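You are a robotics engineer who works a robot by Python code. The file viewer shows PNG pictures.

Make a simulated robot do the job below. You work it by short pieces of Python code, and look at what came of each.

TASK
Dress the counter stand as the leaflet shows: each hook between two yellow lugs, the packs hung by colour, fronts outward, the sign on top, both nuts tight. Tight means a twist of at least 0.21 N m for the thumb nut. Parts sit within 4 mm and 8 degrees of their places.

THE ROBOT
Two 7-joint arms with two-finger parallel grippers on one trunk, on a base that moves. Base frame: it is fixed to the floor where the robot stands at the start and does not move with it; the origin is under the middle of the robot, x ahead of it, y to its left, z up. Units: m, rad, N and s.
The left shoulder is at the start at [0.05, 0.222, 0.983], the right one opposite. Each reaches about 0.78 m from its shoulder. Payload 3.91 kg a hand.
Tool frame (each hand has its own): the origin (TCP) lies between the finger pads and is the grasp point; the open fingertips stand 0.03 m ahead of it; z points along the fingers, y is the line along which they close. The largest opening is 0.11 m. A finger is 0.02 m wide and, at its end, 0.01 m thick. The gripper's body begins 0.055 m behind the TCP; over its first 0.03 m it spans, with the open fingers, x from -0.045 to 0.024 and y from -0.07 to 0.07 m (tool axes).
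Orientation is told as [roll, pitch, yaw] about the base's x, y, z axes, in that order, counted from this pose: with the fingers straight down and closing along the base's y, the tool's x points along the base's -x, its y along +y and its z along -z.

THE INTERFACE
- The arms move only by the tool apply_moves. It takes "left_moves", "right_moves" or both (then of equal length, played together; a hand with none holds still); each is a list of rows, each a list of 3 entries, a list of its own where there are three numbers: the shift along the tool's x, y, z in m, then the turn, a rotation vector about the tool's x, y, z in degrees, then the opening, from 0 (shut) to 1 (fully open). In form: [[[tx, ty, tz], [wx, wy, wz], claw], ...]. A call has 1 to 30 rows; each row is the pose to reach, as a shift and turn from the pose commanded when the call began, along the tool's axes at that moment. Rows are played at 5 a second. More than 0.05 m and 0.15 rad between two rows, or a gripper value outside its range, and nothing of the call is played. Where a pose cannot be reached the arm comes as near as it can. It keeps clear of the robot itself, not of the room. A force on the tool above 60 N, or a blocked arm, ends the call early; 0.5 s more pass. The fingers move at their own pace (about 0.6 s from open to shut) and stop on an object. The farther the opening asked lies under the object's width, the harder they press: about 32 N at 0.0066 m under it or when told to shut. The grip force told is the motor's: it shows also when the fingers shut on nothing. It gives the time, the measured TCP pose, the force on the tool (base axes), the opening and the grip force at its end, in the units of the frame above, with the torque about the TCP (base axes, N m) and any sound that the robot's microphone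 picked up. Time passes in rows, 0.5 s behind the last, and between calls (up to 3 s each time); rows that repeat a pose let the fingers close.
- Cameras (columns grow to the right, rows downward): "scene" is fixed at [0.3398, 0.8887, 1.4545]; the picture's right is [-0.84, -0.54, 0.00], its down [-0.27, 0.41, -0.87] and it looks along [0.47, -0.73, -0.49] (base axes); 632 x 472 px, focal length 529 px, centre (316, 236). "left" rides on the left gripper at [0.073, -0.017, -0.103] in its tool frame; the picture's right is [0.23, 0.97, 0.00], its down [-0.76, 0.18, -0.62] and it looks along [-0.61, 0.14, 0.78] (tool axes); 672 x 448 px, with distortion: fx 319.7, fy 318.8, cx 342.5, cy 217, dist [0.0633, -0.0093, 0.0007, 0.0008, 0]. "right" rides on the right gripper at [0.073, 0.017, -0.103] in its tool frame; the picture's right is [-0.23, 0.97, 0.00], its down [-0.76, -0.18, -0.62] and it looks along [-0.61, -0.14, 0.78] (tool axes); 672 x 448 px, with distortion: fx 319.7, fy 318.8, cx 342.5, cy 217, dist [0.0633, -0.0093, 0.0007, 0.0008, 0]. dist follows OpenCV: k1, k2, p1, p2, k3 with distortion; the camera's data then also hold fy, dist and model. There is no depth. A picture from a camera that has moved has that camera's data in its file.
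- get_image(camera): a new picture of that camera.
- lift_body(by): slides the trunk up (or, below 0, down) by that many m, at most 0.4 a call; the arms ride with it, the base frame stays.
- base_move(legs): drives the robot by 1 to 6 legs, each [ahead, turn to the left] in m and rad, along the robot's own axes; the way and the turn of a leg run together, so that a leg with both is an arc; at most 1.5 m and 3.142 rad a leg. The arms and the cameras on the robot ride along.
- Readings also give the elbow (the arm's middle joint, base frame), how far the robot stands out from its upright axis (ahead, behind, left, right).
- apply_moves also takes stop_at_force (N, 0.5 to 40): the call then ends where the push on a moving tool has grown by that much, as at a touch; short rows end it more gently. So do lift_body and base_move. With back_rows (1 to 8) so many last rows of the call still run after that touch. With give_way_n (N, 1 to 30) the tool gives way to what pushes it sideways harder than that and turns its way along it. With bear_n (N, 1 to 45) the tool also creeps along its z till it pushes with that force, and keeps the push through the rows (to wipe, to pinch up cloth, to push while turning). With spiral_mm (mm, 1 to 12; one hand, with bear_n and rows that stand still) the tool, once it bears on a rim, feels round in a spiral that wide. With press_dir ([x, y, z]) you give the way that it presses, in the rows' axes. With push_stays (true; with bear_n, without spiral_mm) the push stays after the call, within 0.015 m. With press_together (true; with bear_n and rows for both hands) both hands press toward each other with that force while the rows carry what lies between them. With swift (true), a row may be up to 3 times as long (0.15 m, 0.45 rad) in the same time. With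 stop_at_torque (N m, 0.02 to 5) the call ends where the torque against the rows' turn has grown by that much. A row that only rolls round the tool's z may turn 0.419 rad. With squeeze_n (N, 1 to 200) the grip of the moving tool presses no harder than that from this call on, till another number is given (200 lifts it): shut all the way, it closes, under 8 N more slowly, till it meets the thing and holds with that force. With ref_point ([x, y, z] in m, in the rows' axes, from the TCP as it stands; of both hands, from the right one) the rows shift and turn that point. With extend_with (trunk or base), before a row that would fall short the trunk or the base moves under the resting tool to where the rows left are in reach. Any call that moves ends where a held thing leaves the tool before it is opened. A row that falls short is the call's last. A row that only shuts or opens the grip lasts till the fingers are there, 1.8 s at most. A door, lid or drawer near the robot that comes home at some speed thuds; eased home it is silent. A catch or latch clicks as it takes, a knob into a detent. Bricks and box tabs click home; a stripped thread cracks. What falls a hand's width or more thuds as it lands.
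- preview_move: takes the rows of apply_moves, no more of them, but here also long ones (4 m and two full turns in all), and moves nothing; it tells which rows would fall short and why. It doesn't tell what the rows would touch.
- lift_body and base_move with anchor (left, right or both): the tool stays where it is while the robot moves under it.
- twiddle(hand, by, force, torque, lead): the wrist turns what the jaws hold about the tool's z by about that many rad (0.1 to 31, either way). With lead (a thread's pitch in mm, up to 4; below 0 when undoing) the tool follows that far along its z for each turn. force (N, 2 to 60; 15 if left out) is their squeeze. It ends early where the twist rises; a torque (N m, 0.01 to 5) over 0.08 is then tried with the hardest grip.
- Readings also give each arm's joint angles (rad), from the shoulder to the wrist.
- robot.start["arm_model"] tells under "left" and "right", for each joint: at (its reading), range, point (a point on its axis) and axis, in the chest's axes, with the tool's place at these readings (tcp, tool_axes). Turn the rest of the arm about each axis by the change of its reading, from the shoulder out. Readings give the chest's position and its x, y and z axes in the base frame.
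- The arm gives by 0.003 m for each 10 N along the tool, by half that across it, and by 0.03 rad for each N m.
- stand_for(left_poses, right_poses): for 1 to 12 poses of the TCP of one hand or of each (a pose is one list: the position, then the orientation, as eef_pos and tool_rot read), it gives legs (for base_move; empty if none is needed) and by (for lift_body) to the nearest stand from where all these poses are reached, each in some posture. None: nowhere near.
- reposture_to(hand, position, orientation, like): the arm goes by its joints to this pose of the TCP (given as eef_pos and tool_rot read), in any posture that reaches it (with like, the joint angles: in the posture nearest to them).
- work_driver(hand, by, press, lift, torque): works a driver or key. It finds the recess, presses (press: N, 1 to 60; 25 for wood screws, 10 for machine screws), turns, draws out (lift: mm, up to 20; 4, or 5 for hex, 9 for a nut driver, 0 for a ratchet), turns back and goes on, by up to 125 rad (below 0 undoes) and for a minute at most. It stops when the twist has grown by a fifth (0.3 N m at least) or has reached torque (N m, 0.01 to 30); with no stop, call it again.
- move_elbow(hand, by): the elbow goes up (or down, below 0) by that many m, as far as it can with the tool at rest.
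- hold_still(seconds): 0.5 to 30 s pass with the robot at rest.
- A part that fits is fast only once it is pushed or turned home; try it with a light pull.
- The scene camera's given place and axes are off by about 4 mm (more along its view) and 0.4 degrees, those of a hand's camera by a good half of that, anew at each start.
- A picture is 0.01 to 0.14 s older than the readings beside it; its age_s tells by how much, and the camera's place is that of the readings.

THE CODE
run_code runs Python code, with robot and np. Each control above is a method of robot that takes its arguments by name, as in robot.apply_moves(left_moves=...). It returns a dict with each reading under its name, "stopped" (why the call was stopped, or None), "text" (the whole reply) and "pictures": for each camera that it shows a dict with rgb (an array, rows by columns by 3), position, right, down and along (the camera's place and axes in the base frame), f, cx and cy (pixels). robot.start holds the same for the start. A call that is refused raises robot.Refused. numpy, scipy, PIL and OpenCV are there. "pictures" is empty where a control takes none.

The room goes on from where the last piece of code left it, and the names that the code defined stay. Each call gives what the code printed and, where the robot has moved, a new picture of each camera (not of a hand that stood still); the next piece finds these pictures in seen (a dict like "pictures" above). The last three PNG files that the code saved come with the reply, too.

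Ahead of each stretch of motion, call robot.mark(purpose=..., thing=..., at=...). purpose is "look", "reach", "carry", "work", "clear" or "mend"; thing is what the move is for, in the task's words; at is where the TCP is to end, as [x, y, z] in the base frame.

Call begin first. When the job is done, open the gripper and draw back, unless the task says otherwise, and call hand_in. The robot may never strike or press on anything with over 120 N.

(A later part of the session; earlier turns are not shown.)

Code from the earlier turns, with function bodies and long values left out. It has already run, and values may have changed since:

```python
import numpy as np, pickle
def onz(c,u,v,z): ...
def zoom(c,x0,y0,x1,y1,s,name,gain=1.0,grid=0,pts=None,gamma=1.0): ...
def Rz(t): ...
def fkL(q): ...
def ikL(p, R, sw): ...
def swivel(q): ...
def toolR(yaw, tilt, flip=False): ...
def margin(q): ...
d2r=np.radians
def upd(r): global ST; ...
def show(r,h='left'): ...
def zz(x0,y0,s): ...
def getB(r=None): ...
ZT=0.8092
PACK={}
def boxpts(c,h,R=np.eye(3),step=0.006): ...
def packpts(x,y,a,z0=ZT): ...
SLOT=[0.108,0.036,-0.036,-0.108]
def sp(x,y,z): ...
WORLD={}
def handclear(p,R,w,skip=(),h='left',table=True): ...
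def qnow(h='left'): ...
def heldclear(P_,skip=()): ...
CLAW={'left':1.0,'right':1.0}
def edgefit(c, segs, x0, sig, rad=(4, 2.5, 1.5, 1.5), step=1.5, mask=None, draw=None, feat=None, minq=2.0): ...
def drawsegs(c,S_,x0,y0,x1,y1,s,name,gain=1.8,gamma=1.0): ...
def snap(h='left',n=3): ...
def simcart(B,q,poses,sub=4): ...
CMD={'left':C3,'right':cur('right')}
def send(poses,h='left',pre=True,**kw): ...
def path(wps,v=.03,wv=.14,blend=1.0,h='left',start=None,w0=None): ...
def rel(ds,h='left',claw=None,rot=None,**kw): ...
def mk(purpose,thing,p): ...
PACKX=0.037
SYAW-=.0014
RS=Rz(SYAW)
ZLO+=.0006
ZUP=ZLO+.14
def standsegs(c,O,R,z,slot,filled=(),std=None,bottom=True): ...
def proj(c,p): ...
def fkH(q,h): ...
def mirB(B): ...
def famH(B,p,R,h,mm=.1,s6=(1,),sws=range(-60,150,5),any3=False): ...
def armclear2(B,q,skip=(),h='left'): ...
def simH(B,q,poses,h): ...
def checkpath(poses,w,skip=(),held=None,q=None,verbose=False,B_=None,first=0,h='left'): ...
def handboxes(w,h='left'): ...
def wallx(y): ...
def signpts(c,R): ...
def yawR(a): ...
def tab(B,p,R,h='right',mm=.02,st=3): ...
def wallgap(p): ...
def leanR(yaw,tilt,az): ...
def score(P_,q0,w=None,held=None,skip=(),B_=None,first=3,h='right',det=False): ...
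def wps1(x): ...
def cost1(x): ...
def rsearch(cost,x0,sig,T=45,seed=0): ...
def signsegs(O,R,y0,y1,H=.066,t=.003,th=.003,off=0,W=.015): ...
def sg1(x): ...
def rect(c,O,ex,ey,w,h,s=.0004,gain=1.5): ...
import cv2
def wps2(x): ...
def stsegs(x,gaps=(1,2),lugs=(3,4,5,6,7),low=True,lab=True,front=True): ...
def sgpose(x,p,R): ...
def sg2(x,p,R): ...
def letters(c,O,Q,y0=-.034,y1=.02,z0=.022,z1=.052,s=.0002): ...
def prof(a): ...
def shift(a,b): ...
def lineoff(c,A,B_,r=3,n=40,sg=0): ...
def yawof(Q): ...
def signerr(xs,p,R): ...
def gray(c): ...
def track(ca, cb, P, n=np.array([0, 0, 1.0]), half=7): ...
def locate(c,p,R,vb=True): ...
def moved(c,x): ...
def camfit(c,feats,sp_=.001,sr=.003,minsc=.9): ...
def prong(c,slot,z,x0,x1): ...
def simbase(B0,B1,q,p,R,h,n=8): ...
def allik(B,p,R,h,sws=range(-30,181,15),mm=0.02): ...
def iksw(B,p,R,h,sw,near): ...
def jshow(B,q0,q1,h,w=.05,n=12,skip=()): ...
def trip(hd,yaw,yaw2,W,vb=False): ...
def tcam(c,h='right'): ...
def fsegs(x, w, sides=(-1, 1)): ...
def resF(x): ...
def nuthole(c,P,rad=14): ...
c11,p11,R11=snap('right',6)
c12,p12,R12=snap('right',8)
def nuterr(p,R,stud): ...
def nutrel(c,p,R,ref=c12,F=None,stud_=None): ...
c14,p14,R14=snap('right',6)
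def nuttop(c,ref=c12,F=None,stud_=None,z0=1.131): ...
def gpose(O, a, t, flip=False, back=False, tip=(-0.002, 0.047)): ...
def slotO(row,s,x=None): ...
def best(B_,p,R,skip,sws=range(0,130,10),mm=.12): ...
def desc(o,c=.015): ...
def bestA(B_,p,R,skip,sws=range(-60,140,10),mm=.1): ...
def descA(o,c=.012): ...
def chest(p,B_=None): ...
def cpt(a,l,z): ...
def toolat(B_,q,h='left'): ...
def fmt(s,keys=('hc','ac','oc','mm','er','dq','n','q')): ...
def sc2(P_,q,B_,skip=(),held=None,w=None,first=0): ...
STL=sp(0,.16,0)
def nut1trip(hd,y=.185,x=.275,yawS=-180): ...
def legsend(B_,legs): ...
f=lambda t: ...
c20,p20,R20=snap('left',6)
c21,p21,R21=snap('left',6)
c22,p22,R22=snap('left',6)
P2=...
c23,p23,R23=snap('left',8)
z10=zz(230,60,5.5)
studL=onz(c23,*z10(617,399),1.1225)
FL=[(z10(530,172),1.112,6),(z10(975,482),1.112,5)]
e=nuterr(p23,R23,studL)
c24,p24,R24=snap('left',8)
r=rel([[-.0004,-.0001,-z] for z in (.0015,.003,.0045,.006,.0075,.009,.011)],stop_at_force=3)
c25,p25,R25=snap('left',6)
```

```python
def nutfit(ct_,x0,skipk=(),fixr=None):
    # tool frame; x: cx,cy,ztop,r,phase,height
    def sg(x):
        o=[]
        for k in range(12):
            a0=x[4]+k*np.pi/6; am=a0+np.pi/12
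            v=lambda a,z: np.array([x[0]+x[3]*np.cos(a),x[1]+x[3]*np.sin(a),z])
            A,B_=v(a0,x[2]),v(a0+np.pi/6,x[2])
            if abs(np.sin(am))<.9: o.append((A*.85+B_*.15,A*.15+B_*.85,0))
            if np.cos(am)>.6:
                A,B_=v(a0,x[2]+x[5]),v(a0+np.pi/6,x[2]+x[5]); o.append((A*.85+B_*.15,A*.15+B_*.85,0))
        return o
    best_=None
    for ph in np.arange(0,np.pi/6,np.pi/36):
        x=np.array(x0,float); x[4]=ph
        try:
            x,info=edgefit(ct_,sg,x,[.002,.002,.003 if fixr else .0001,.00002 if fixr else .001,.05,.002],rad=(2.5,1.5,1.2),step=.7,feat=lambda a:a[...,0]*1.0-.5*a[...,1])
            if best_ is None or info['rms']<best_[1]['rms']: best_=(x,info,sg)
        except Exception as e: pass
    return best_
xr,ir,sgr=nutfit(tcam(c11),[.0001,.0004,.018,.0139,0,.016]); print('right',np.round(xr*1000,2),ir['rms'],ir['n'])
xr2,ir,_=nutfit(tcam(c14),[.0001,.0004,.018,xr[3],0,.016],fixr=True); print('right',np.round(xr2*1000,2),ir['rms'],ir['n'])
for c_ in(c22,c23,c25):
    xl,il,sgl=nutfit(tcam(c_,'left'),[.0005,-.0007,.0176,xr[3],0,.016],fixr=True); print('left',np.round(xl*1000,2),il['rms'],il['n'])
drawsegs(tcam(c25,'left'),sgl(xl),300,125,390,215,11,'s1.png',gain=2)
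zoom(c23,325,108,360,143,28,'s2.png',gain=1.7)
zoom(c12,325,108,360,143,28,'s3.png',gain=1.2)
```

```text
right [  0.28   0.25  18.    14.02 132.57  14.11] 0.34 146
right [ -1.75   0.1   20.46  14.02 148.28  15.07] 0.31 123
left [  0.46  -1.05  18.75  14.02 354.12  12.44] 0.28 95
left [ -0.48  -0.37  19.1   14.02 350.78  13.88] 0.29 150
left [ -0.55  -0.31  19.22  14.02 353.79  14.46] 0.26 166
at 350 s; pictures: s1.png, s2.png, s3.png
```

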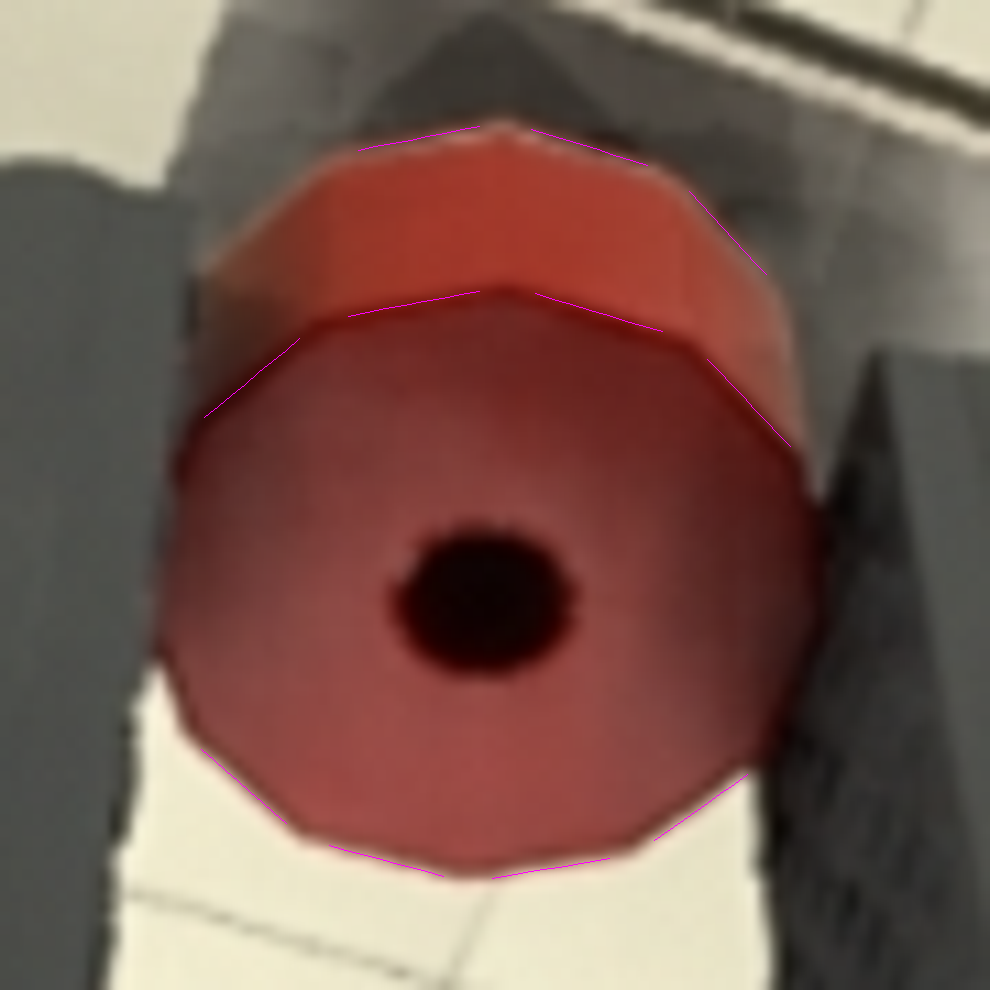

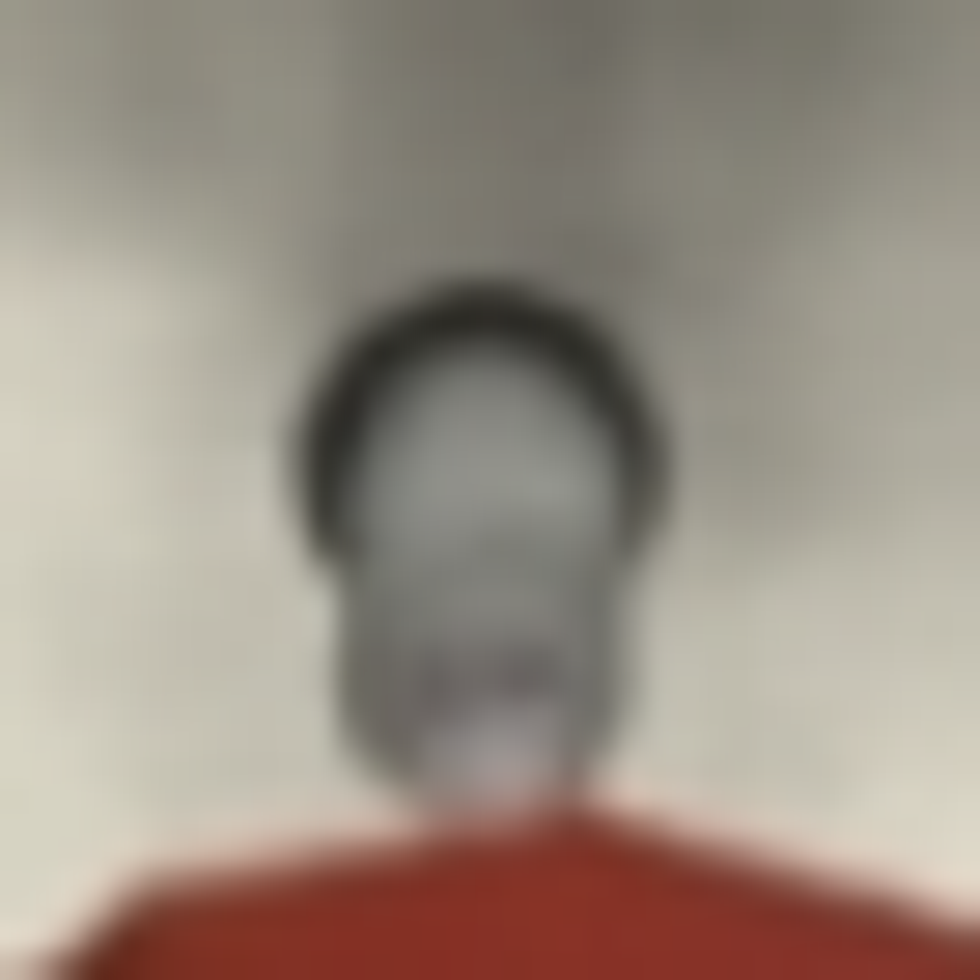

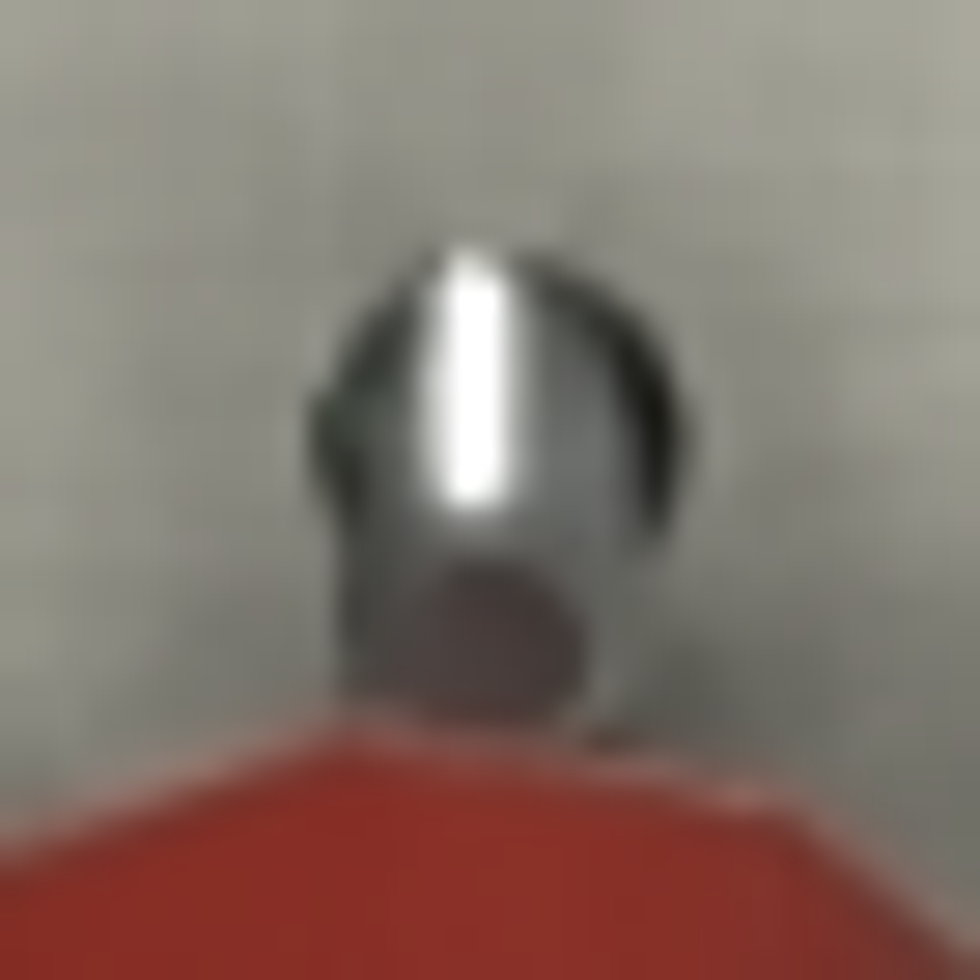

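```python
NUT=np.array([-.0006,-.00035,.0338]); studL=onz(c23,341.9,133.7,1.124); print(np.round(studL,4),nutrel(c25,p25,R25,ref=c23,F=FL,stud_=studL))
e,_=nutrel(c25,p25,R25,ref=c23,F=FL,stud_=studL); d=-np.array([e[0],e[1],0])/1000*1.15
r=rel([d+[0,0,.0003],d+[0,0,-.001],d+[0,0,-.0025],d+[0,0,-.004],d+[0,0,-.0055],d+[0,0,-.007],d+[0,0,-.009]],stop_at_force=4); show(r)
c26,p26,R26=snap('left',6); print(nutrel(c26,p26,R26,ref=c23,F=FL,stud_=studL),p26)
zoom(c26,250,60,460,230,5,'s1.png',gain=1.8)
```

```text
[ 0.6355 -0.1118  1.124 ] (array([-0.7, -0.2, -1.4]), 2)
STOPPED stopped in row 7 (left hand): the force on the tool changed by as much as was asked; the commanded pose now lies on the row's line, as far along as the tool got
stop stopped in row 7 (left hand): the force on the tool changed by as much as was asked; the commanded pose now lies on the row's line, as far along as the tool got | pos [0.6364, -0.1116, 1.1501] rot [0.001, -0.001, -3.058] F [0.5, 0.0, 0.6] T [-0.05, -0.06, -0.01] w 0.0265 31.5 q [1.99, 0.468, -1.749, 1.536, -1.199, 1.599, 2.044] elb [0.7274, 0.1615, 1.3213]
    left joints allow a turn about the tool's z of : [5.061, -1.222]
    stopped in row 7 (left hand) : the force on the tool changed by as much as was asked; the commanded pose now lies on the row's line, as far along as the tool got
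(array([ 0.2,  0.3, -7.6]), 1) [ 0.6355 -0.1118  1.1502]
at 352 s; pictures: scene, left, s1.png
```

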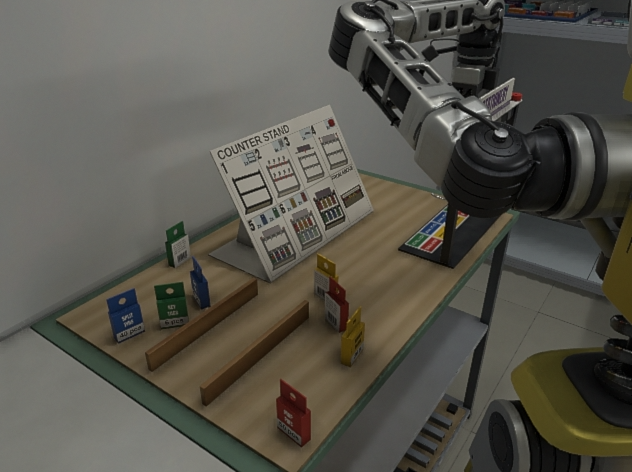

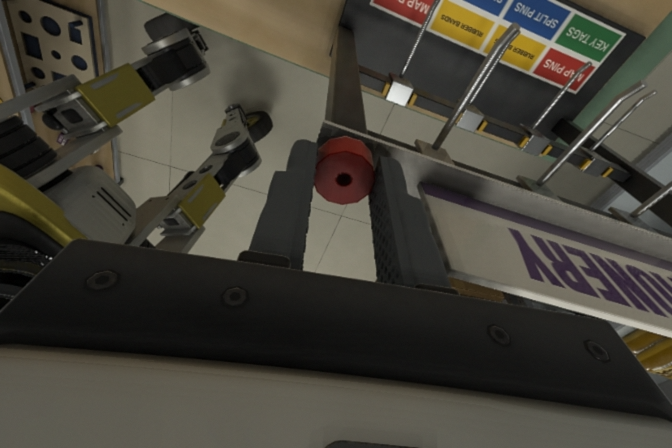

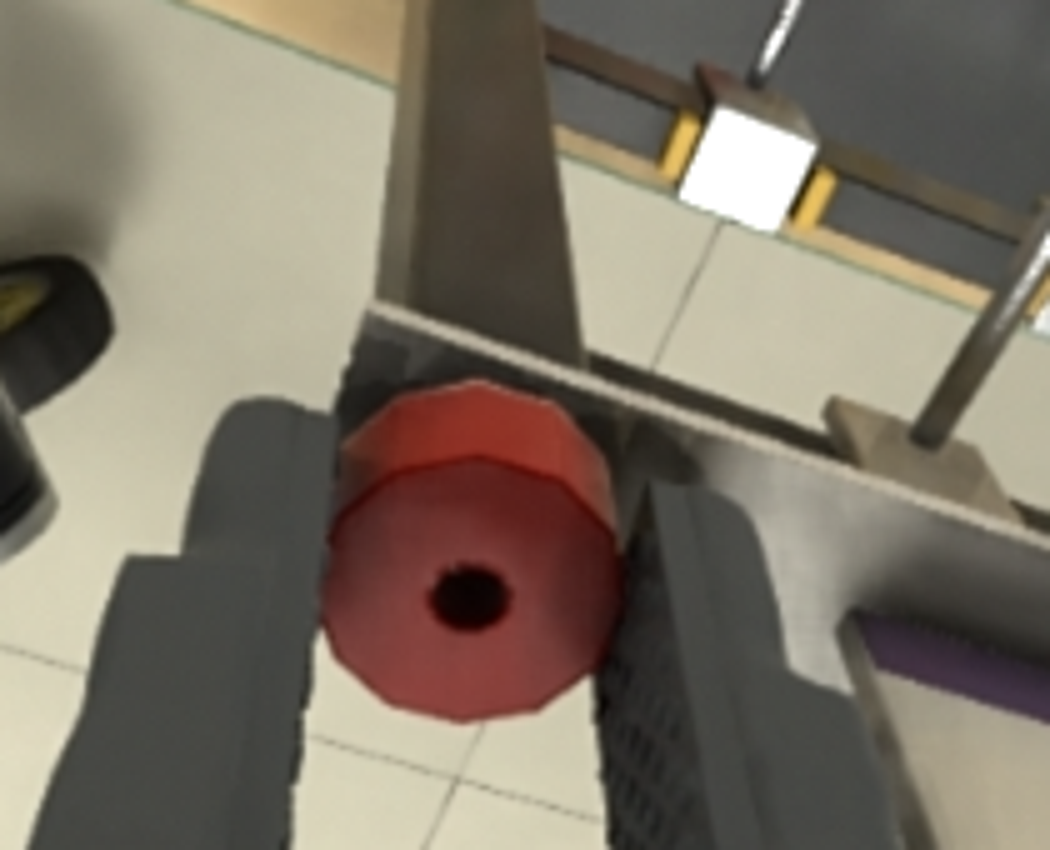

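```python
r=upd(robot.twiddle(hand='left',by=31,force=15,torque=0.3,lead=1.0)); show(r); print(r['clock'])
c27,p27,R27=snap('left',6); print(p27)
zoom(c27,0,0,672,300,2,'s1.png',gain=1.4); zoom(c27,295,120,385,210,9,'s2.png',gain=2.2)
```

```text
stop None | pos [0.6362, -0.1138, 1.1461] rot [0.004, 0.008, -1.493] F [0.1, -0.1, -0.7] T [0.03, -0.01, 0.0] w 0.0416 0.1 q [1.625, 0.436, -1.244, 1.534, -1.532, 1.93, -2.601] elb [0.7388, 0.1366, 1.2375]
    fingers rolled : 20.42
    strokes : 7
411.0
[ 0.6352 -0.1136  1.146 ]
at 411 s; pictures: scene, left, s1.png, s2.png
```

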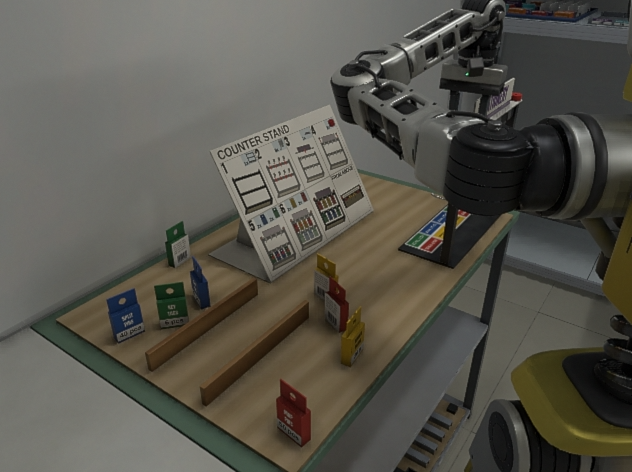

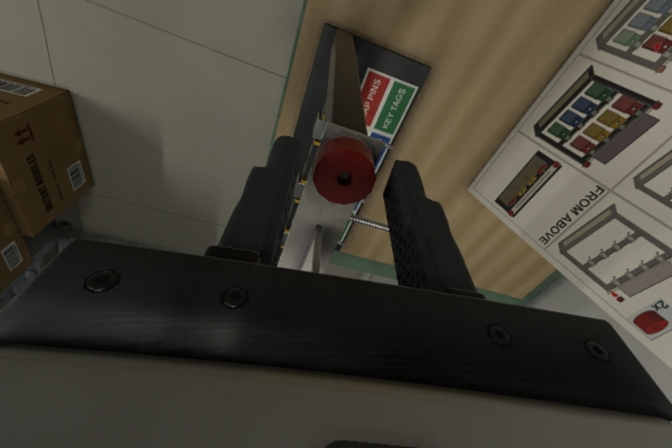

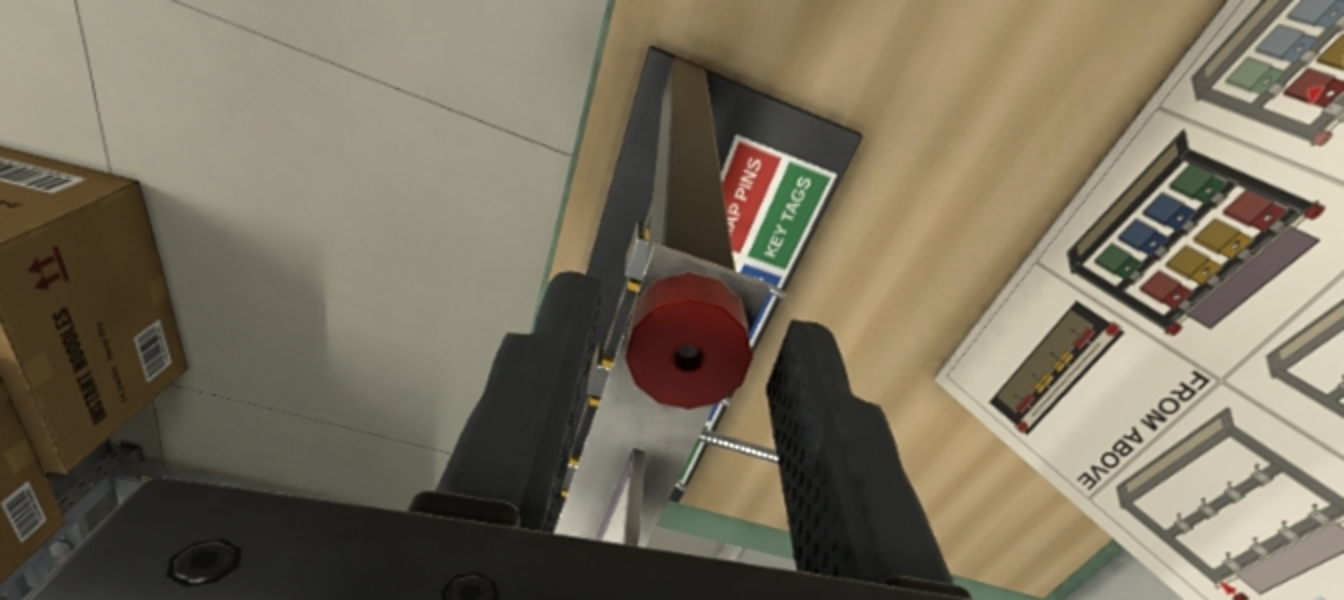

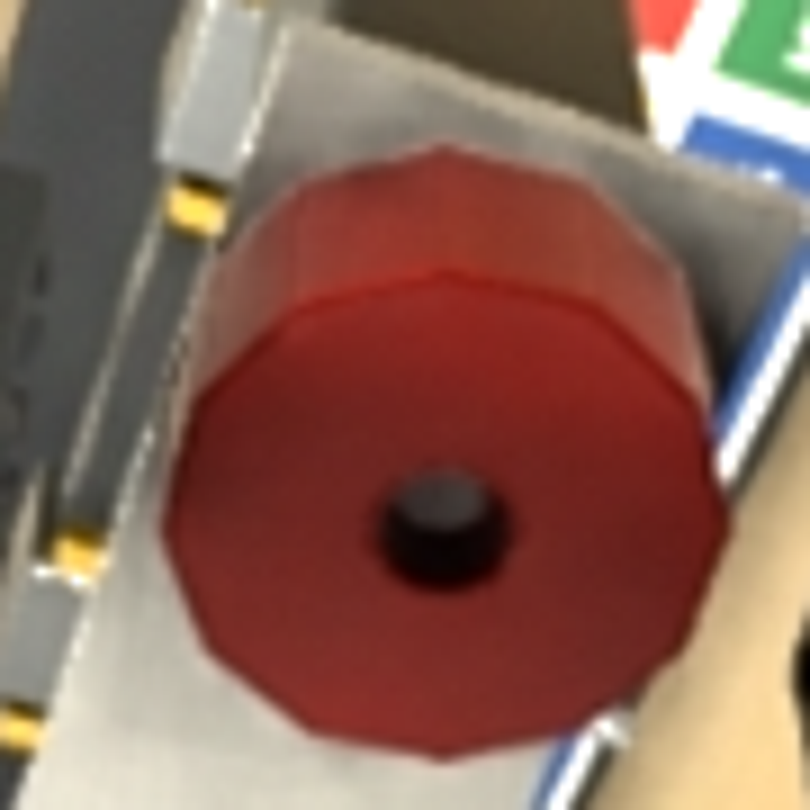

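```python
r=upd(robot.twiddle(hand='left',by=14,force=15,torque=0.3,lead=1.0)); show(r); print(r['clock'])
c28,p28,R28=snap('left',6); print(p28)
zoom(c28,0,0,672,300,2,'s1.png',gain=1.4); zoom(c28,295,120,385,210,9,'s2.png',gain=2.2)
```

```text
stop the twist at the wrist rose to the torque asked for | pos [0.6346, -0.1131, 1.1465] rot [0.002, -0.007, 0.795] F [0.6, -0.2, -0.5] T [0.01, 0.0, 0.0] w 0.0415 0.0 q [1.637, 0.442, -1.264, 1.538, -1.52, 1.913, -0.314] elb [0.7379, 0.1369, 1.2394]
    fingers rolled : 4.974
    strokes : 4
442.5
[ 0.6349 -0.1132  1.1455]
at 443 s; pictures: scene, left, s1.png, s2.png
```

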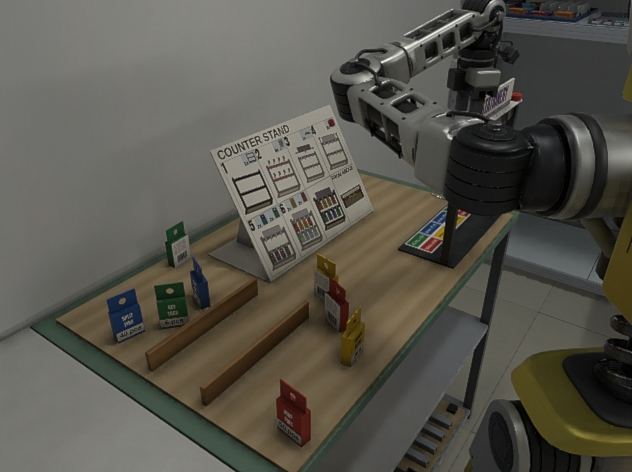

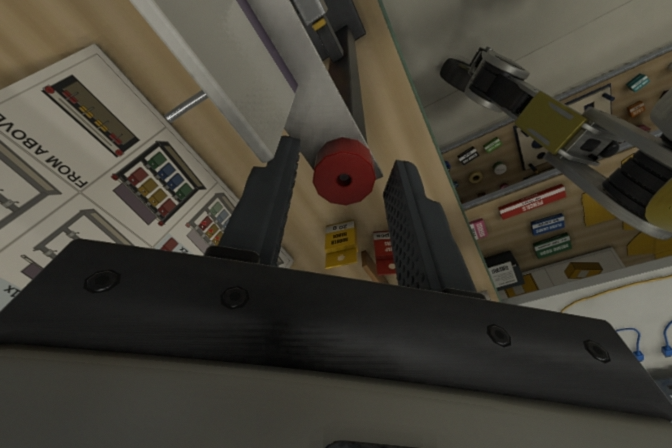

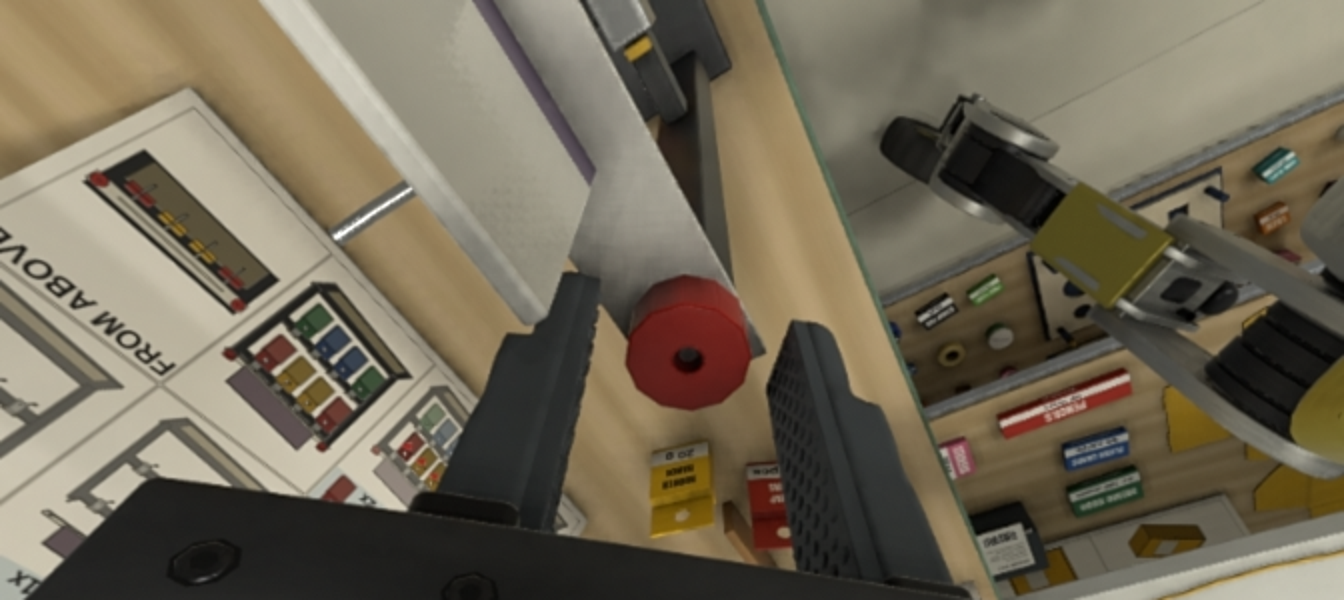

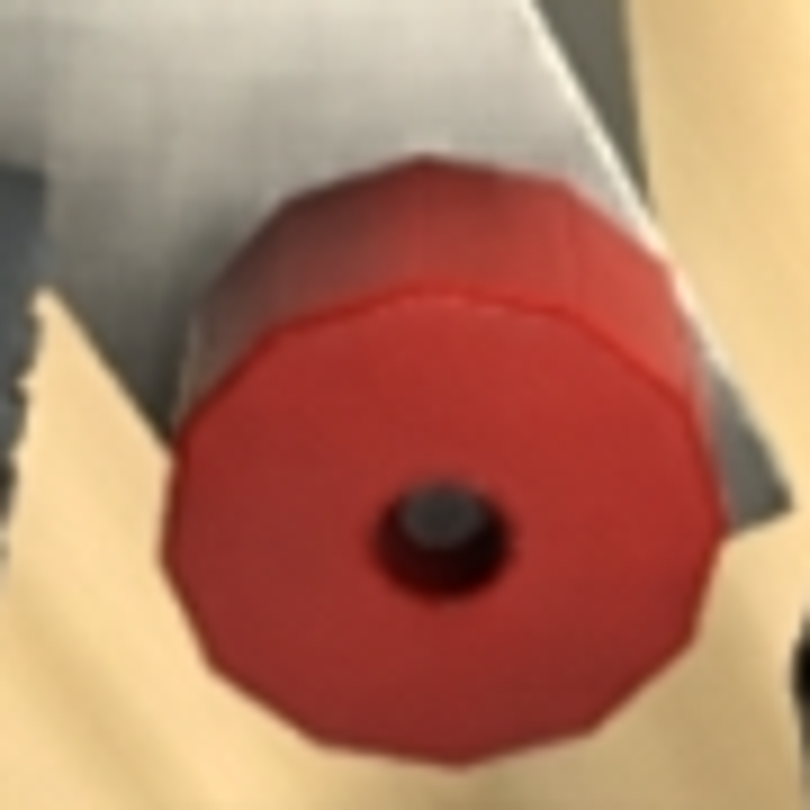

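```python
WORLD['nutL']=boxpts(sp(0,.16,1.12),[.013,.013,.008]); CMD['left']=(p28+[.001,.0003,.0008],R28); CLAW['left']=.377
PD=dict(w=.026,t=.0095,h=.062,H=.0945,tt=.0015,hz=.079,hr=.0065)
def packedges(cpos,O,Q,d=None,hole=True,bottom=True):
    d=d or PD; w,t,h,H,tt=d['w'],d['t'],d['h'],d['H'],d['tt']; c=Q.T@(cpos-O); sx=np.sign(c[0]); sy=np.sign(c[1]); f=lambda *v:O+Q@np.array(v); S_=[]; m=.003
    def add(a,b): 
        a,b=np.array(a,float),np.array(b,float); u=(b-a)/np.linalg.norm(b-a); S_.append((f(*(a+m*u)),f(*(b-m*u)),0))
    for s in(1,-1):
        add((sx*t,s*w,0),(sx*t,s*w,h)); add((sx*tt,s*w,h+.004),(sx*tt,s*w,H)) if not(abs(c[1])>w and s==sy) else add((-sx*tt,s*w,h),(-sx*tt,s*w,H))
    if bottom: add((sx*t,-w,0),(sx*t,w,0))
    add((sx*t,-w,h),(sx*t,w,h)); add(((-sx if c[2]>H else sx)*tt,-w,H),((-sx if c[2]>H else sx)*tt,w,H))
    if abs(c[1])>w+.004:
        add((-sx*t,sy*w,0),(-sx*t,sy*w,h))
        if bottom: add((-t,sy*w,0),(t,sy*w,0))
    return S_
def holepts(O,Q,side=1,n=24,d=None): d=d or PD; return np.array([O+Q@[side*d['tt'],d['hr']*np.cos(a),d['hz']+d['hr']*np.sin(a)] for a in np.linspace(0,2*np.pi,n,endpoint=False)])
def freemask(c,w,h='left'):
    # pixels not covered by the fingers or the housing
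    ct_=tcam(c,h); im=np.ones((448,672),np.uint8)
    for s in(1,-1):
        for y1,z0,z1 in((.0125,-.002,.031),(.0175,-.06,.003)):
            P=np.array([[x,s*(w/2+y),z] for x in(-.011,.011) for y in(0,y1) for z in(z0,z1)]); cv2.fillConvexPoly(im,cv2.convexHull(np.round(proj(ct_,P)).astype(np.int32)),0)
    cv2.fillPoly(im,[np.array([(0,316),(76,236),(612,318),(672,380),(672,448),(0,448)])],0); im=cv2.erode(im,np.ones((5,5),np.uint8))
    return lambda u: im[int(round(u[1])),int(round(u[0]))]>0
def packfit(c,k,w,rad=(5,3,1.5,1.5),draw=None,gain=1.8,free=False,z0=None,sig=(.004,.004,.06,.0008)):
    x_,y_,a=PACK[k]; z0=ZT if z0 is None else z0
    def sg(x):
        d=dict(PD)
        if free: d.update(w=PD['w']+x[4],t=PD['t']+x[5],h=PD['h']+x[6],H=PD['H']+x[7])
        return packedges(c['position'],np.array([x_+x[0],y_+x[1],z0+x[3]]),Rz(a+x[2]),d)
    n0=len(sg(np.zeros(8))); c0=c['position']
    def sgf(x):
        S_=sg(x); return S_ if len(S_)==n0 else (S_+sg(np.zeros(8)))[:n0]
    x,info=edgefit(c,sgf,np.zeros(8),list(sig)+[.001]*4,rad=rad,mask=freemask(c,w))
    if draw:
        U=proj(c,np.array([s[i] for s in sgf(x) for i in(0,1)])); x0,y0=np.clip(U.min(0)-25,0,[600,380]).astype(int); x1,y1=np.clip(U.max(0)+25,[x0+50,y0+50],[672,448]).astype(int)
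        hp=holepts(np.array([x_+x[0],y_+x[1],z0+x[3]]),Rz(a+x[2]),np.sign((Rz(a).T@(c0-[x_,y_,0]))[0]))
        drawsegs(c,sgf(x)+[(hp[i-1],hp[i],0) for i in range(0,24,2)],x0,y0,x1,y1,min(8,900/max(x1-x0,y1-y0)),draw,gain=gain)
    return x,info
x,info=packfit(c20,'g2',.041,draw='s1.png',free=True,gain=2.2); print(np.round(x*1000,1),info)
x2,info=packfit(c21,'g2',.041,draw='s2.png',free=True,gain=2.2); print(np.round(x2*1000,1),info)
```

```text
[ 3.4 -3.5 21.9 -0.1  1.   0.9 -5.  -4.2] {'n': 329, 'rms': 0.22, 'per': [(0, 42, -0.01), (1, 28, -0.07), (2, 38, 0.04), (3, 26, -0.03), (4, 33, -0.08), (5, 52, -0.01), (6, 50, 0.02), (7, 47, 0.05), (8, 13, 0.47)]}
[-1.5 -1.3 28.  -0.   0.2  0.4  0.  -0. ] {'n': 265, 'rms': 0.18, 'per': [(0, 50, 0.01), (2, 56, 0.12), (3, 26, -0.13), (4, 51, 0.06), (5, 44, -0.03), (7, 23, 0.09), (8, 15, -0.34)]}
at 443 s; pictures: s1.png, s2.png
```

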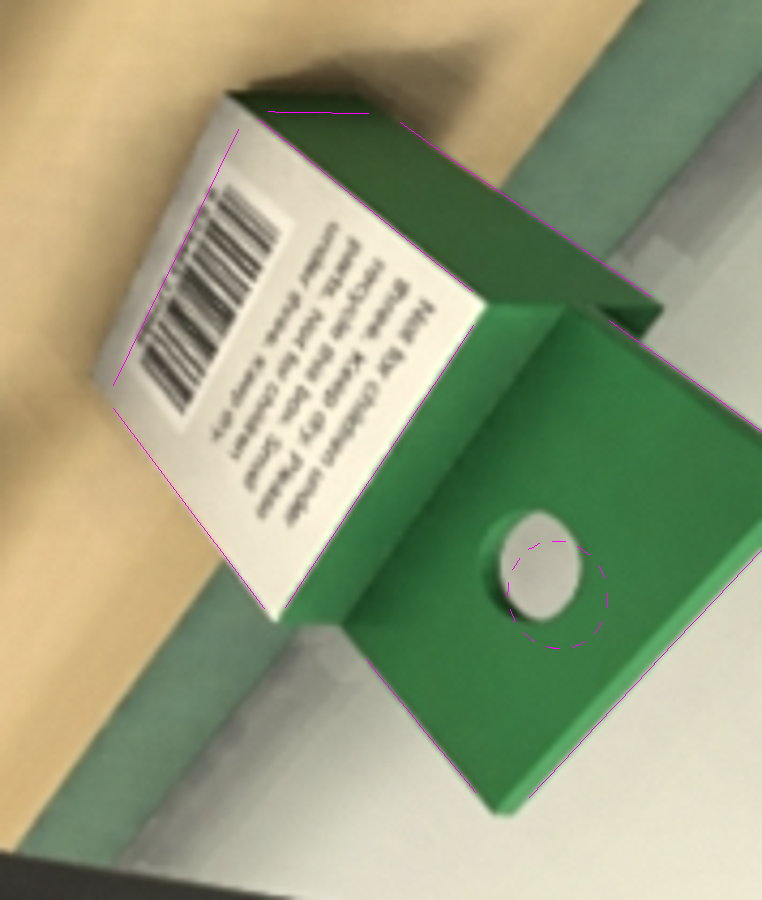

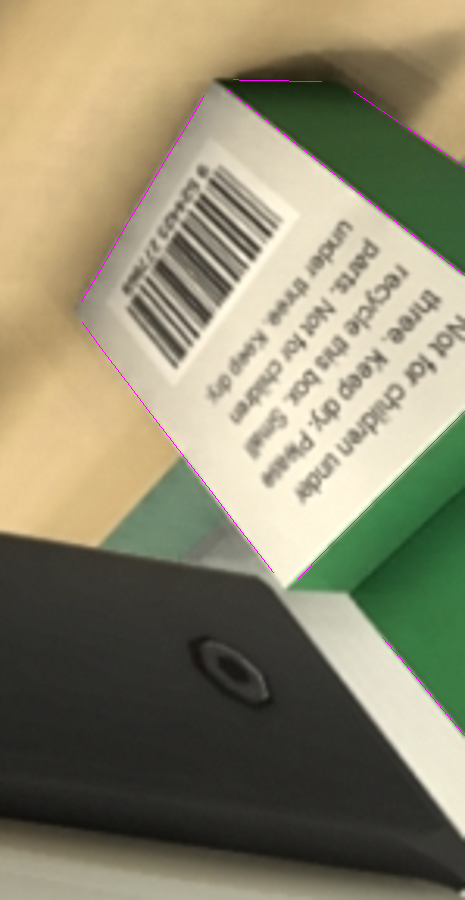

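```python
PD['t']=.01
def setpack(k,x): 
    x_,y_,a=PACK[k]; PACK[k]=(x_+x[0],y_+x[1],a+x[2]); WORLD['P'+k]=packpts(*PACK[k])
setpack('g2',x2); x,info=packfit(c20,'g2',.041,rad=(2,1.5,1.5)); print(np.round(x[:4]*1000,1),info['rms']); setpack('g2',x/2); print(PACK['g2'])
def pick(k,t,back=0,da=0,up=0):
    x_,y_,a=PACK[k]; p,R=gpose([x_,y_,ZT],a+d2r(da),d2r(t)); return p-R[:,2]*back+[0,0,up],R
def W_(x,y,z,yaw,t,c): return (np.array([x,y,z]),toolR(d2r(yaw),d2r(t)),c)
B=getB(); qL=qnow()
def wpsG(x): 
    p,R=pick('g1',40,.06); return [(CMD['left'][0]+[0,.003,.055],CMD['left'][1],.38),W_(*x[0:5],.5),W_(*x[5:10],.6),(p,R,.6)]
def pen(s,hc=.015,ac=.02,oc=.012,mm=.12):
    return max(0,hc-s['hc'])*200+max(0,ac-s['ac'])*200+max(0,oc-s['oc'])*200+max(0,mm-s['mm'])*10+s['er']*100+max(0,s['dq']-.2)*3+s['n']*.03
def costG(x):
    P_=path(wpsG(x),v=.038,wv=.148); P2=path([(*pick('g1',40),.6)],start=P_[-1][:2],w0=.6)
    s=sc2(P_+P2,qL,B,('nutL','Pg1','Pb1'),first=2); return pen(s,hc=.012),s
for x in([.72,.07,1.19,140,0, .85,.30,1.08,250,15],[.70,.05,1.19,130,0, .82,.32,1.06,240,10],[.74,.1,1.19,140,0, .88,.33,1.05,260,20]):
    c_,s=costG(np.array(x)); print(round(c_,2),fmt(s))
```

```text
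[-0.2  1.3 -7.2 -0.4] 0.24
(np.float64(1.1439260421452464), np.float64(0.20585446582249892), np.float64(0.04774810129305147))
2.32 {'hc': 0.019, 'ac': 0.132, 'oc': 9, 'mm': 0.0, 'er': 0.0, 'dq': 0.163, 'n': 37, 'q': [1.981, 2.008, -2.402, 1.366, -1.162, 0.476, 2.424]}
2.32 {'hc': 0.019, 'ac': 0.132, 'oc': 9, 'mm': 0.0, 'er': 0.0, 'dq': 0.162, 'n': 37, 'q': [2.005, 2.02, -2.404, 1.366, -1.193, 0.491, 2.437]}
2.32 {'hc': 0.019, 'ac': 0.132, 'oc': 9, 'mm': 0.0, 'er': 0.0, 'dq': 0.164, 'n': 37, 'q': [1.965, 2.001, -2.4, 1.366, -1.142, 0.467, 2.415]}
at 443 s; pictures: none, as the robot has not moved
```

```python
def hangpose(row,s,x,dz,t,G=None):
    # tool pose that puts the pack's hole at x along the prong and dz above the prong's axis
    O=sp(x,SLOT[s],(ZLO,ZUP)[row]-.0165+dz-PD['hz'])
    if G is None: return gpose(O,SYAW,d2r(t))
    Gp,GR=G; R=RS@GR.T; return O-R@Gp,R     # G: the pack's origin and axes in the tool frame
def packin(t): 
    p,R=gpose([0,0,0],0,d2r(t)); return (-p)@R,R.T
def heldpts(G): return packpts(0,0,0,0)@G[1].T+G[0]
def legpts(B_,legs,n=5):
    out=[]
    for L in legs:
        m=max(2,int(np.ceil(max(abs(L[0])/.05,abs(L[1])/.12))))
        for t in np.linspace(0,1,m+1)[1:]: out.append((*legsend(B_,[(L[0]*t,L[1]*t)]),B_[3]))
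        B_=out[-1]
    return out
def ridecheck(B_,legs,q,w,held=None,skip=()):
    hc=ac=oc=(9,)
    for Bt in legpts(B_,legs):
        p,R=toolat(Bt,q); hc=min(hc,handclear(p,R,w,skip,table=False)); ac=min(ac,armclear2(Bt,q,skip))
        if held is not None: oc=min(oc,heldclear(held@R.T+p,skip))
    return Bt,hc,ac,oc
x=np.array([.72,.07,1.19,140,0, .85,.30,1.08,250,15]); P_=path(wpsG(x),v=.038,wv=.148); P_+=path([(*pick('g1',40),.6)],start=P_[-1][:2],w0=.6)
qs=simcart(B,qL,P_)
for (p,R,_),q in list(zip(P_,qs))[::3]: print(np.round(p,2),np.round(q,2),'sw %.0f'%np.degrees(swivel(q)))
G40=packin(40); H40=heldpts(G40)
for yB,hB in((-.10,-92),(-.14,-92),(-.18,-92),(-.18,-80)):
    Bp=(.2765-(.1965-yB)*.035,yB,d2r(hB),B[3]); print(yB,hB)
    for xx in(.037,.1):
        o=bestA(Bp,*hangpose(0,3,xx,0,40),(),sws=range(-20,100,10)); print('   ',xx,[(s,round(c,3),round(q[0],1),round(q[1],1),round(margin(q),2)) for c,s,q in o])
```

```text
[ 0.64 -0.11  1.18] [ 1.7   0.43 -1.24  1.5  -1.48  1.97 -0.31] sw 102
[ 0.65 -0.07  1.2 ] [ 1.73  0.56 -1.22  1.61 -1.4   2.01  0.05] sw 103
[ 0.68 -0.02  1.2 ] [ 1.73  0.73 -1.21  1.75 -1.35  2.01  0.46] sw 103
[0.7  0.02 1.19] [ 1.74  0.91 -1.21  1.87 -1.31  2.01  0.84] sw 103
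[0.72 0.07 1.19] [ 1.75  1.1  -1.22  1.95 -1.28  2.    1.17] sw 104
[0.75 0.12 1.16] [ 1.71  1.33 -1.24  2.   -1.27  1.94  1.42] sw 104
[0.78 0.18 1.14] [ 1.66  1.56 -1.27  2.   -1.28  1.86  1.61] sw 103
[0.81 0.23 1.11] [ 1.62  1.75 -1.32  1.96 -1.29  1.76  1.78] sw 100
[0.84 0.28 1.09] [ 1.59  1.9  -1.39  1.87 -1.3   1.65  1.96] sw 97
[0.87 0.32 1.05] [ 1.59  2.03 -1.54  1.78 -1.3   1.39  2.11] sw 92
[0.9  0.36 1.  ] [ 1.64  2.13 -1.78  1.7  -1.28  1.04  2.25] sw 86
[0.94 0.39 0.94] [ 1.73  2.16 -2.02  1.59 -1.26  0.69  2.42] sw 81
[0.98 0.38 0.88] [ 1.98  2.01 -2.4   1.37 -1.16  0.48  2.42] sw 75
-0.1 -92
    0.037 [(-20, 0.036, np.float64(2.1), np.float64(0.6), np.float64(0.13)), (70, -0.018, np.float64(1.5), np.float64(1.7), np.float64(0.61)), (80, -0.03, np.float64(2.0), np.float64(1.8), np.float64(0.22))]
    0.1 [(-20, 0.038, np.float64(2.1), np.float64(0.7), np.float64(0.14)), (70, -0.022, np.float64(1.6), np.float64(1.7), np.float64(0.46)), (80, -0.035, np.float64(2.1), np.float64(1.8), np.float64(0.11))]
-0.14 -92
    0.037 [(-20, 0.039, np.float64(2.2), np.float64(0.7), np.float64(0.2)), (-10, 0.043, np.float64(2.3), np.float64(0.8), np.float64(0.17)), (0, 0.046, np.float64(2.4), np.float64(0.9), np.float64(0.16)), (10, 0.046, np.float64(2.6), np.float64(1.0), np.float64(0.16)), (20, 0.04, np.float64(2.8), np.float64(1.1), np.float64(0.19)), (60, -0.001, np.float64(1.0), np.float64(1.8), np.float64(0.7)), (70, -0.017, np.float64(1.5), np.float64(1.9), np.float64(0.59)), (80, -0.035, np.float64(1.8), np.float64(1.9), np.float64(0.36)), (90, -0.054, np.float64(2.1), np.float64(2.0), np.float64(0.24))]
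    0.1 [(-20, 0.04, np.float64(2.2), np.float64(0.8), np.float64(0.22)), (-10, 0.04, np.float64(2.3), np.float64(0.9), np.float64(0.19)), (0, 0.039, np.float64(2.4), np.float64(1.0), np.float64(0.17)), (10, 0.035, np.float64(2.6), np.float64(1.0), np.float64(0.17)), (20, 0.031, np.float64(2.7), np.float64(1.1), np.float64(0.2)), (60, -0.007, np.float64(1.1), np.float64(1.8), np.float64(0.7)), (70, -0.021, np.float64(1.6), np.float64(1.8), np.float64(0.53)), (80, -0.037, np.float64(1.9), np.float64(1.9), np.float64(0.33)), (90, -0.054, np.float64(2.2), np.float64(2.0), np.float64(0.22))]
-0.18 -92
    0.037 [(-20, 0.042, np.float64(2.3), np.float64(0.7), np.float64(0.29)), (-10, 0.045, np.float64(2.4), np.float64(0.8), np.float64(0.28)), (0, 0.047, np.float64(2.6), np.float64(0.9), np.float64(0.3)), (10, 0.046, np.float64(2.7), np.float64(1.0), np.float64(0.22)), (60, 0.0, np.float64(1.2), np.float64(2.0), np.float64(0.6)), (70, -0.016, np.float64(1.5), np.float64(2.0), np.float64(0.56)), (80, -0.036, np.float64(1.8), np.float64(2.1), np.float64(0.42)), (90, -0.058, np.float64(2.0), np.float64(2.2), np.float64(0.34))]
    0.1 [(-20, 0.04, np.float64(2.2), np.float64(0.8), np.float64(0.31)), (-10, 0.041, np.float64(2.4), np.float64(0.9), np.float64(0.3)), (0, 0.04, np.float64(2.5), np.float64(1.0), np.float64(0.32)), (10, 0.037, np.float64(2.7), np.float64(1.1), np.float64(0.23)), (60, -0.005, np.float64(1.2), np.float64(1.9), np.float64(0.65)), (70, -0.02, np.float64(1.5), np.float64(2.0), np.float64(0.54)), (80, -0.037, np.float64(1.8), np.float64(2.0), np.float64(0.42)), (90, -0.056, np.float64(2.0), np.float64(2.1), np.float64(0.35))]
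-0.18 -80
    0.037 [(70, -0.017, np.float64(1.2), np.float64(1.6), np.float64(0.7))]
    0.1 [(70, -0.021, np.float64(1.5), np.float64(1.6), np.float64(0.57))]
at 443 s; pictures: none, as the robot has not moved
```

```python
def simelbow(B_,q,sw1):
    p,R=fkL(q)[:2]; sw=swivel(q); worst=0
    for s in np.linspace(sw,d2r(sw1),40)[1:]:
        o=[k for k in ikL(p,R,s)]
        if not o: print('  elbow stuck at',np.degrees(s)); break
        k=min(o,key=lambda k:np.abs(k-q).max()); d=np.abs(k-q).max()
        if d>.6: print('  jump at %.0f'%np.degrees(s),np.round(q,2),np.round(k,2)); break
        worst=max(worst,d); q=k
    return q,worst
def fromchest(B_,p,R): return np.array([B_[0],B_[1],0])+Rz(B_[2])@p,Rz(B_[2])@R
def tochest(B_,p,R): return Rz(B_[2]).T@(p-[B_[0],B_[1],0]),Rz(B_[2]).T@R
def thread(row,s,t,G=None,c=.44):
    return [(*hangpose(row,s,.072,.0048,t,G),c),(*hangpose(row,s,.058,.0008,t,G),c),(*hangpose(row,s,PACKX,-.003,t,G),c)]
def lane(y): return (.2765-(.1965-y)*.035,y,d2r(-92),1.214)
qG=qs[-1]; pG=P_[-1][:2]
for yB in(-.10,-.14):
  for up in(.03,.07):
    Bp=lane(yB); pM,RM=hangpose(0,3,.14,up,40); Mc=tochest(Bp,pM,RM); pA,RA=fromchest(B,*Mc)
    P2=path([(pG[0]+[-.004,.003,.06],pG[1],.44),(pA,RA,.44)],v=.035,wv=.148,start=pG,w0=.44); s2=sc2(P2,qG,B,('Pg1',),held=H40,first=1); print(yB,up,'M',np.round(pA,3),fmt(s2),'sw %.0f'%np.degrees(swivel(s2['q'])))
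    q3,wst=simelbow(B,s2['q'],15); print('   elbow',np.round(q3,2),round(wst,2),'dz %.3f'%(fkL(q3)[2][2]-fkL(s2['q'])[2][2]))
    Bt,hc,ac,oc=ridecheck(B,[(0,Bp[2]-B[2]),(B[1]-yB,0)],q3,.05,H40,('Pg1',)); print('   ride',hc,ac,oc)
    P3=path([(*hangpose(0,3,.092,.0055,40),.44)]+thread(0,3,40),v=.02,start=(pM,RM),w0=.44); s3=sc2(P3,q3,Bp,('Hb0',)); print('   hang',fmt(s3),'sw %.0f'%np.degrees(swivel(s3['q'])))
```

```text
-0.1 0.03 M [0.856 0.298 0.963] {'hc': 0.022, 'ac': 0.164, 'oc': 0.026, 'mm': 0.256, 'er': 0.0, 'dq': 0.184, 'n': 14, 'q': [2.044, 1.737, -2.309, 1.302, -0.944, 1.609, 1.073]} sw 80
   elbow [-0.64  2.07 -0.59  1.3   0.06  1.31  0.46] 0.15 dz 0.125
   ride (0.0132, 'leaf', 'cam') (0.0312, 'sign', 'upper') (0.0175, 'Py1')
   hang {'hc': 0.018, 'ac': 0.031, 'oc': 9, 'mm': 0.421, 'er': 0.0, 'dq': 0.077, 'n': 6, 'q': [-0.601, 2.144, -0.567, 1.718, 0.089, 0.947, 0.5]} sw 17
-0.1 0.07 M [0.856 0.298 1.003] {'hc': 0.022, 'ac': 0.165, 'oc': 0.03, 'mm': 0.292, 'er': 0.0, 'dq': 0.185, 'n': 14, 'q': [1.983, 1.767, -2.105, 1.345, -0.98, 1.715, 1.163]} sw 87
   elbow [-0.5   2.14 -0.7   1.35  0.07  1.37  0.48] 0.12 dz 0.151
   ride (0.0324, 'leaf', 'cam') (0.0435, 'sign', 'upper') (0.0347, 'Py1')
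   hang {'hc': 0.018, 'ac': 0.033, 'oc': 9, 'mm': 0.427, 'er': 0.0, 'dq': 0.073, 'n': 7, 'q': [-0.585, 2.131, -0.566, 1.718, 0.065, 0.945, 0.52]} sw 19
-0.14 0.03 M [0.831 0.33  0.963] {'hc': 0.022, 'ac': 0.164, 'oc': 0.025, 'mm': 0.344, 'er': 0.0, 'dq': 0.184, 'n': 14, 'q': [1.975, 1.88, -2.173, 1.401, -1.033, 1.664, 1.082]} sw 85
   elbow [-0.44  2.06 -0.8   1.4   0.01  1.27  0.41] 0.09 dz 0.148
   ride (0.0265, 'leaf', 'cam') (0.0349, 'sign', 'upper') (0.0014, 'Py1')
   hang {'hc': 0.018, 'ac': 0.034, 'oc': 9, 'mm': 0.451, 'er': 0.0, 'dq': 0.075, 'n': 6, 'q': [-0.432, 2.115, -0.757, 1.811, 0.028, 0.908, 0.46]} sw 17
-0.14 0.07 M [0.831 0.33  1.003] {'hc': 0.022, 'ac': 0.165, 'oc': 0.029, 'mm': 0.246, 'er': 0.0, 'dq': 0.185, 'n': 14, 'q': [1.923, 1.899, -2.0, 1.444, -1.035, 1.761, 1.161]} sw 90
   elbow [-0.33  2.14 -0.88  1.44  0.02  1.33  0.43] 0.08 dz 0.171
   ride (0.0458, 'leaf', 'cam') (0.0468, 'sign', 'upper') (0.03, 'Py1')
   hang {'hc': 0.018, 'ac': 0.036, 'oc': 9, 'mm': 0.432, 'er': 0.0, 'dq': 0.072, 'n': 7, 'q': [-0.404, 2.1, -0.764, 1.811, -0.004, 0.908, 0.486]} sw 19
at 443 s; pictures: none, as the robot has not moved
```

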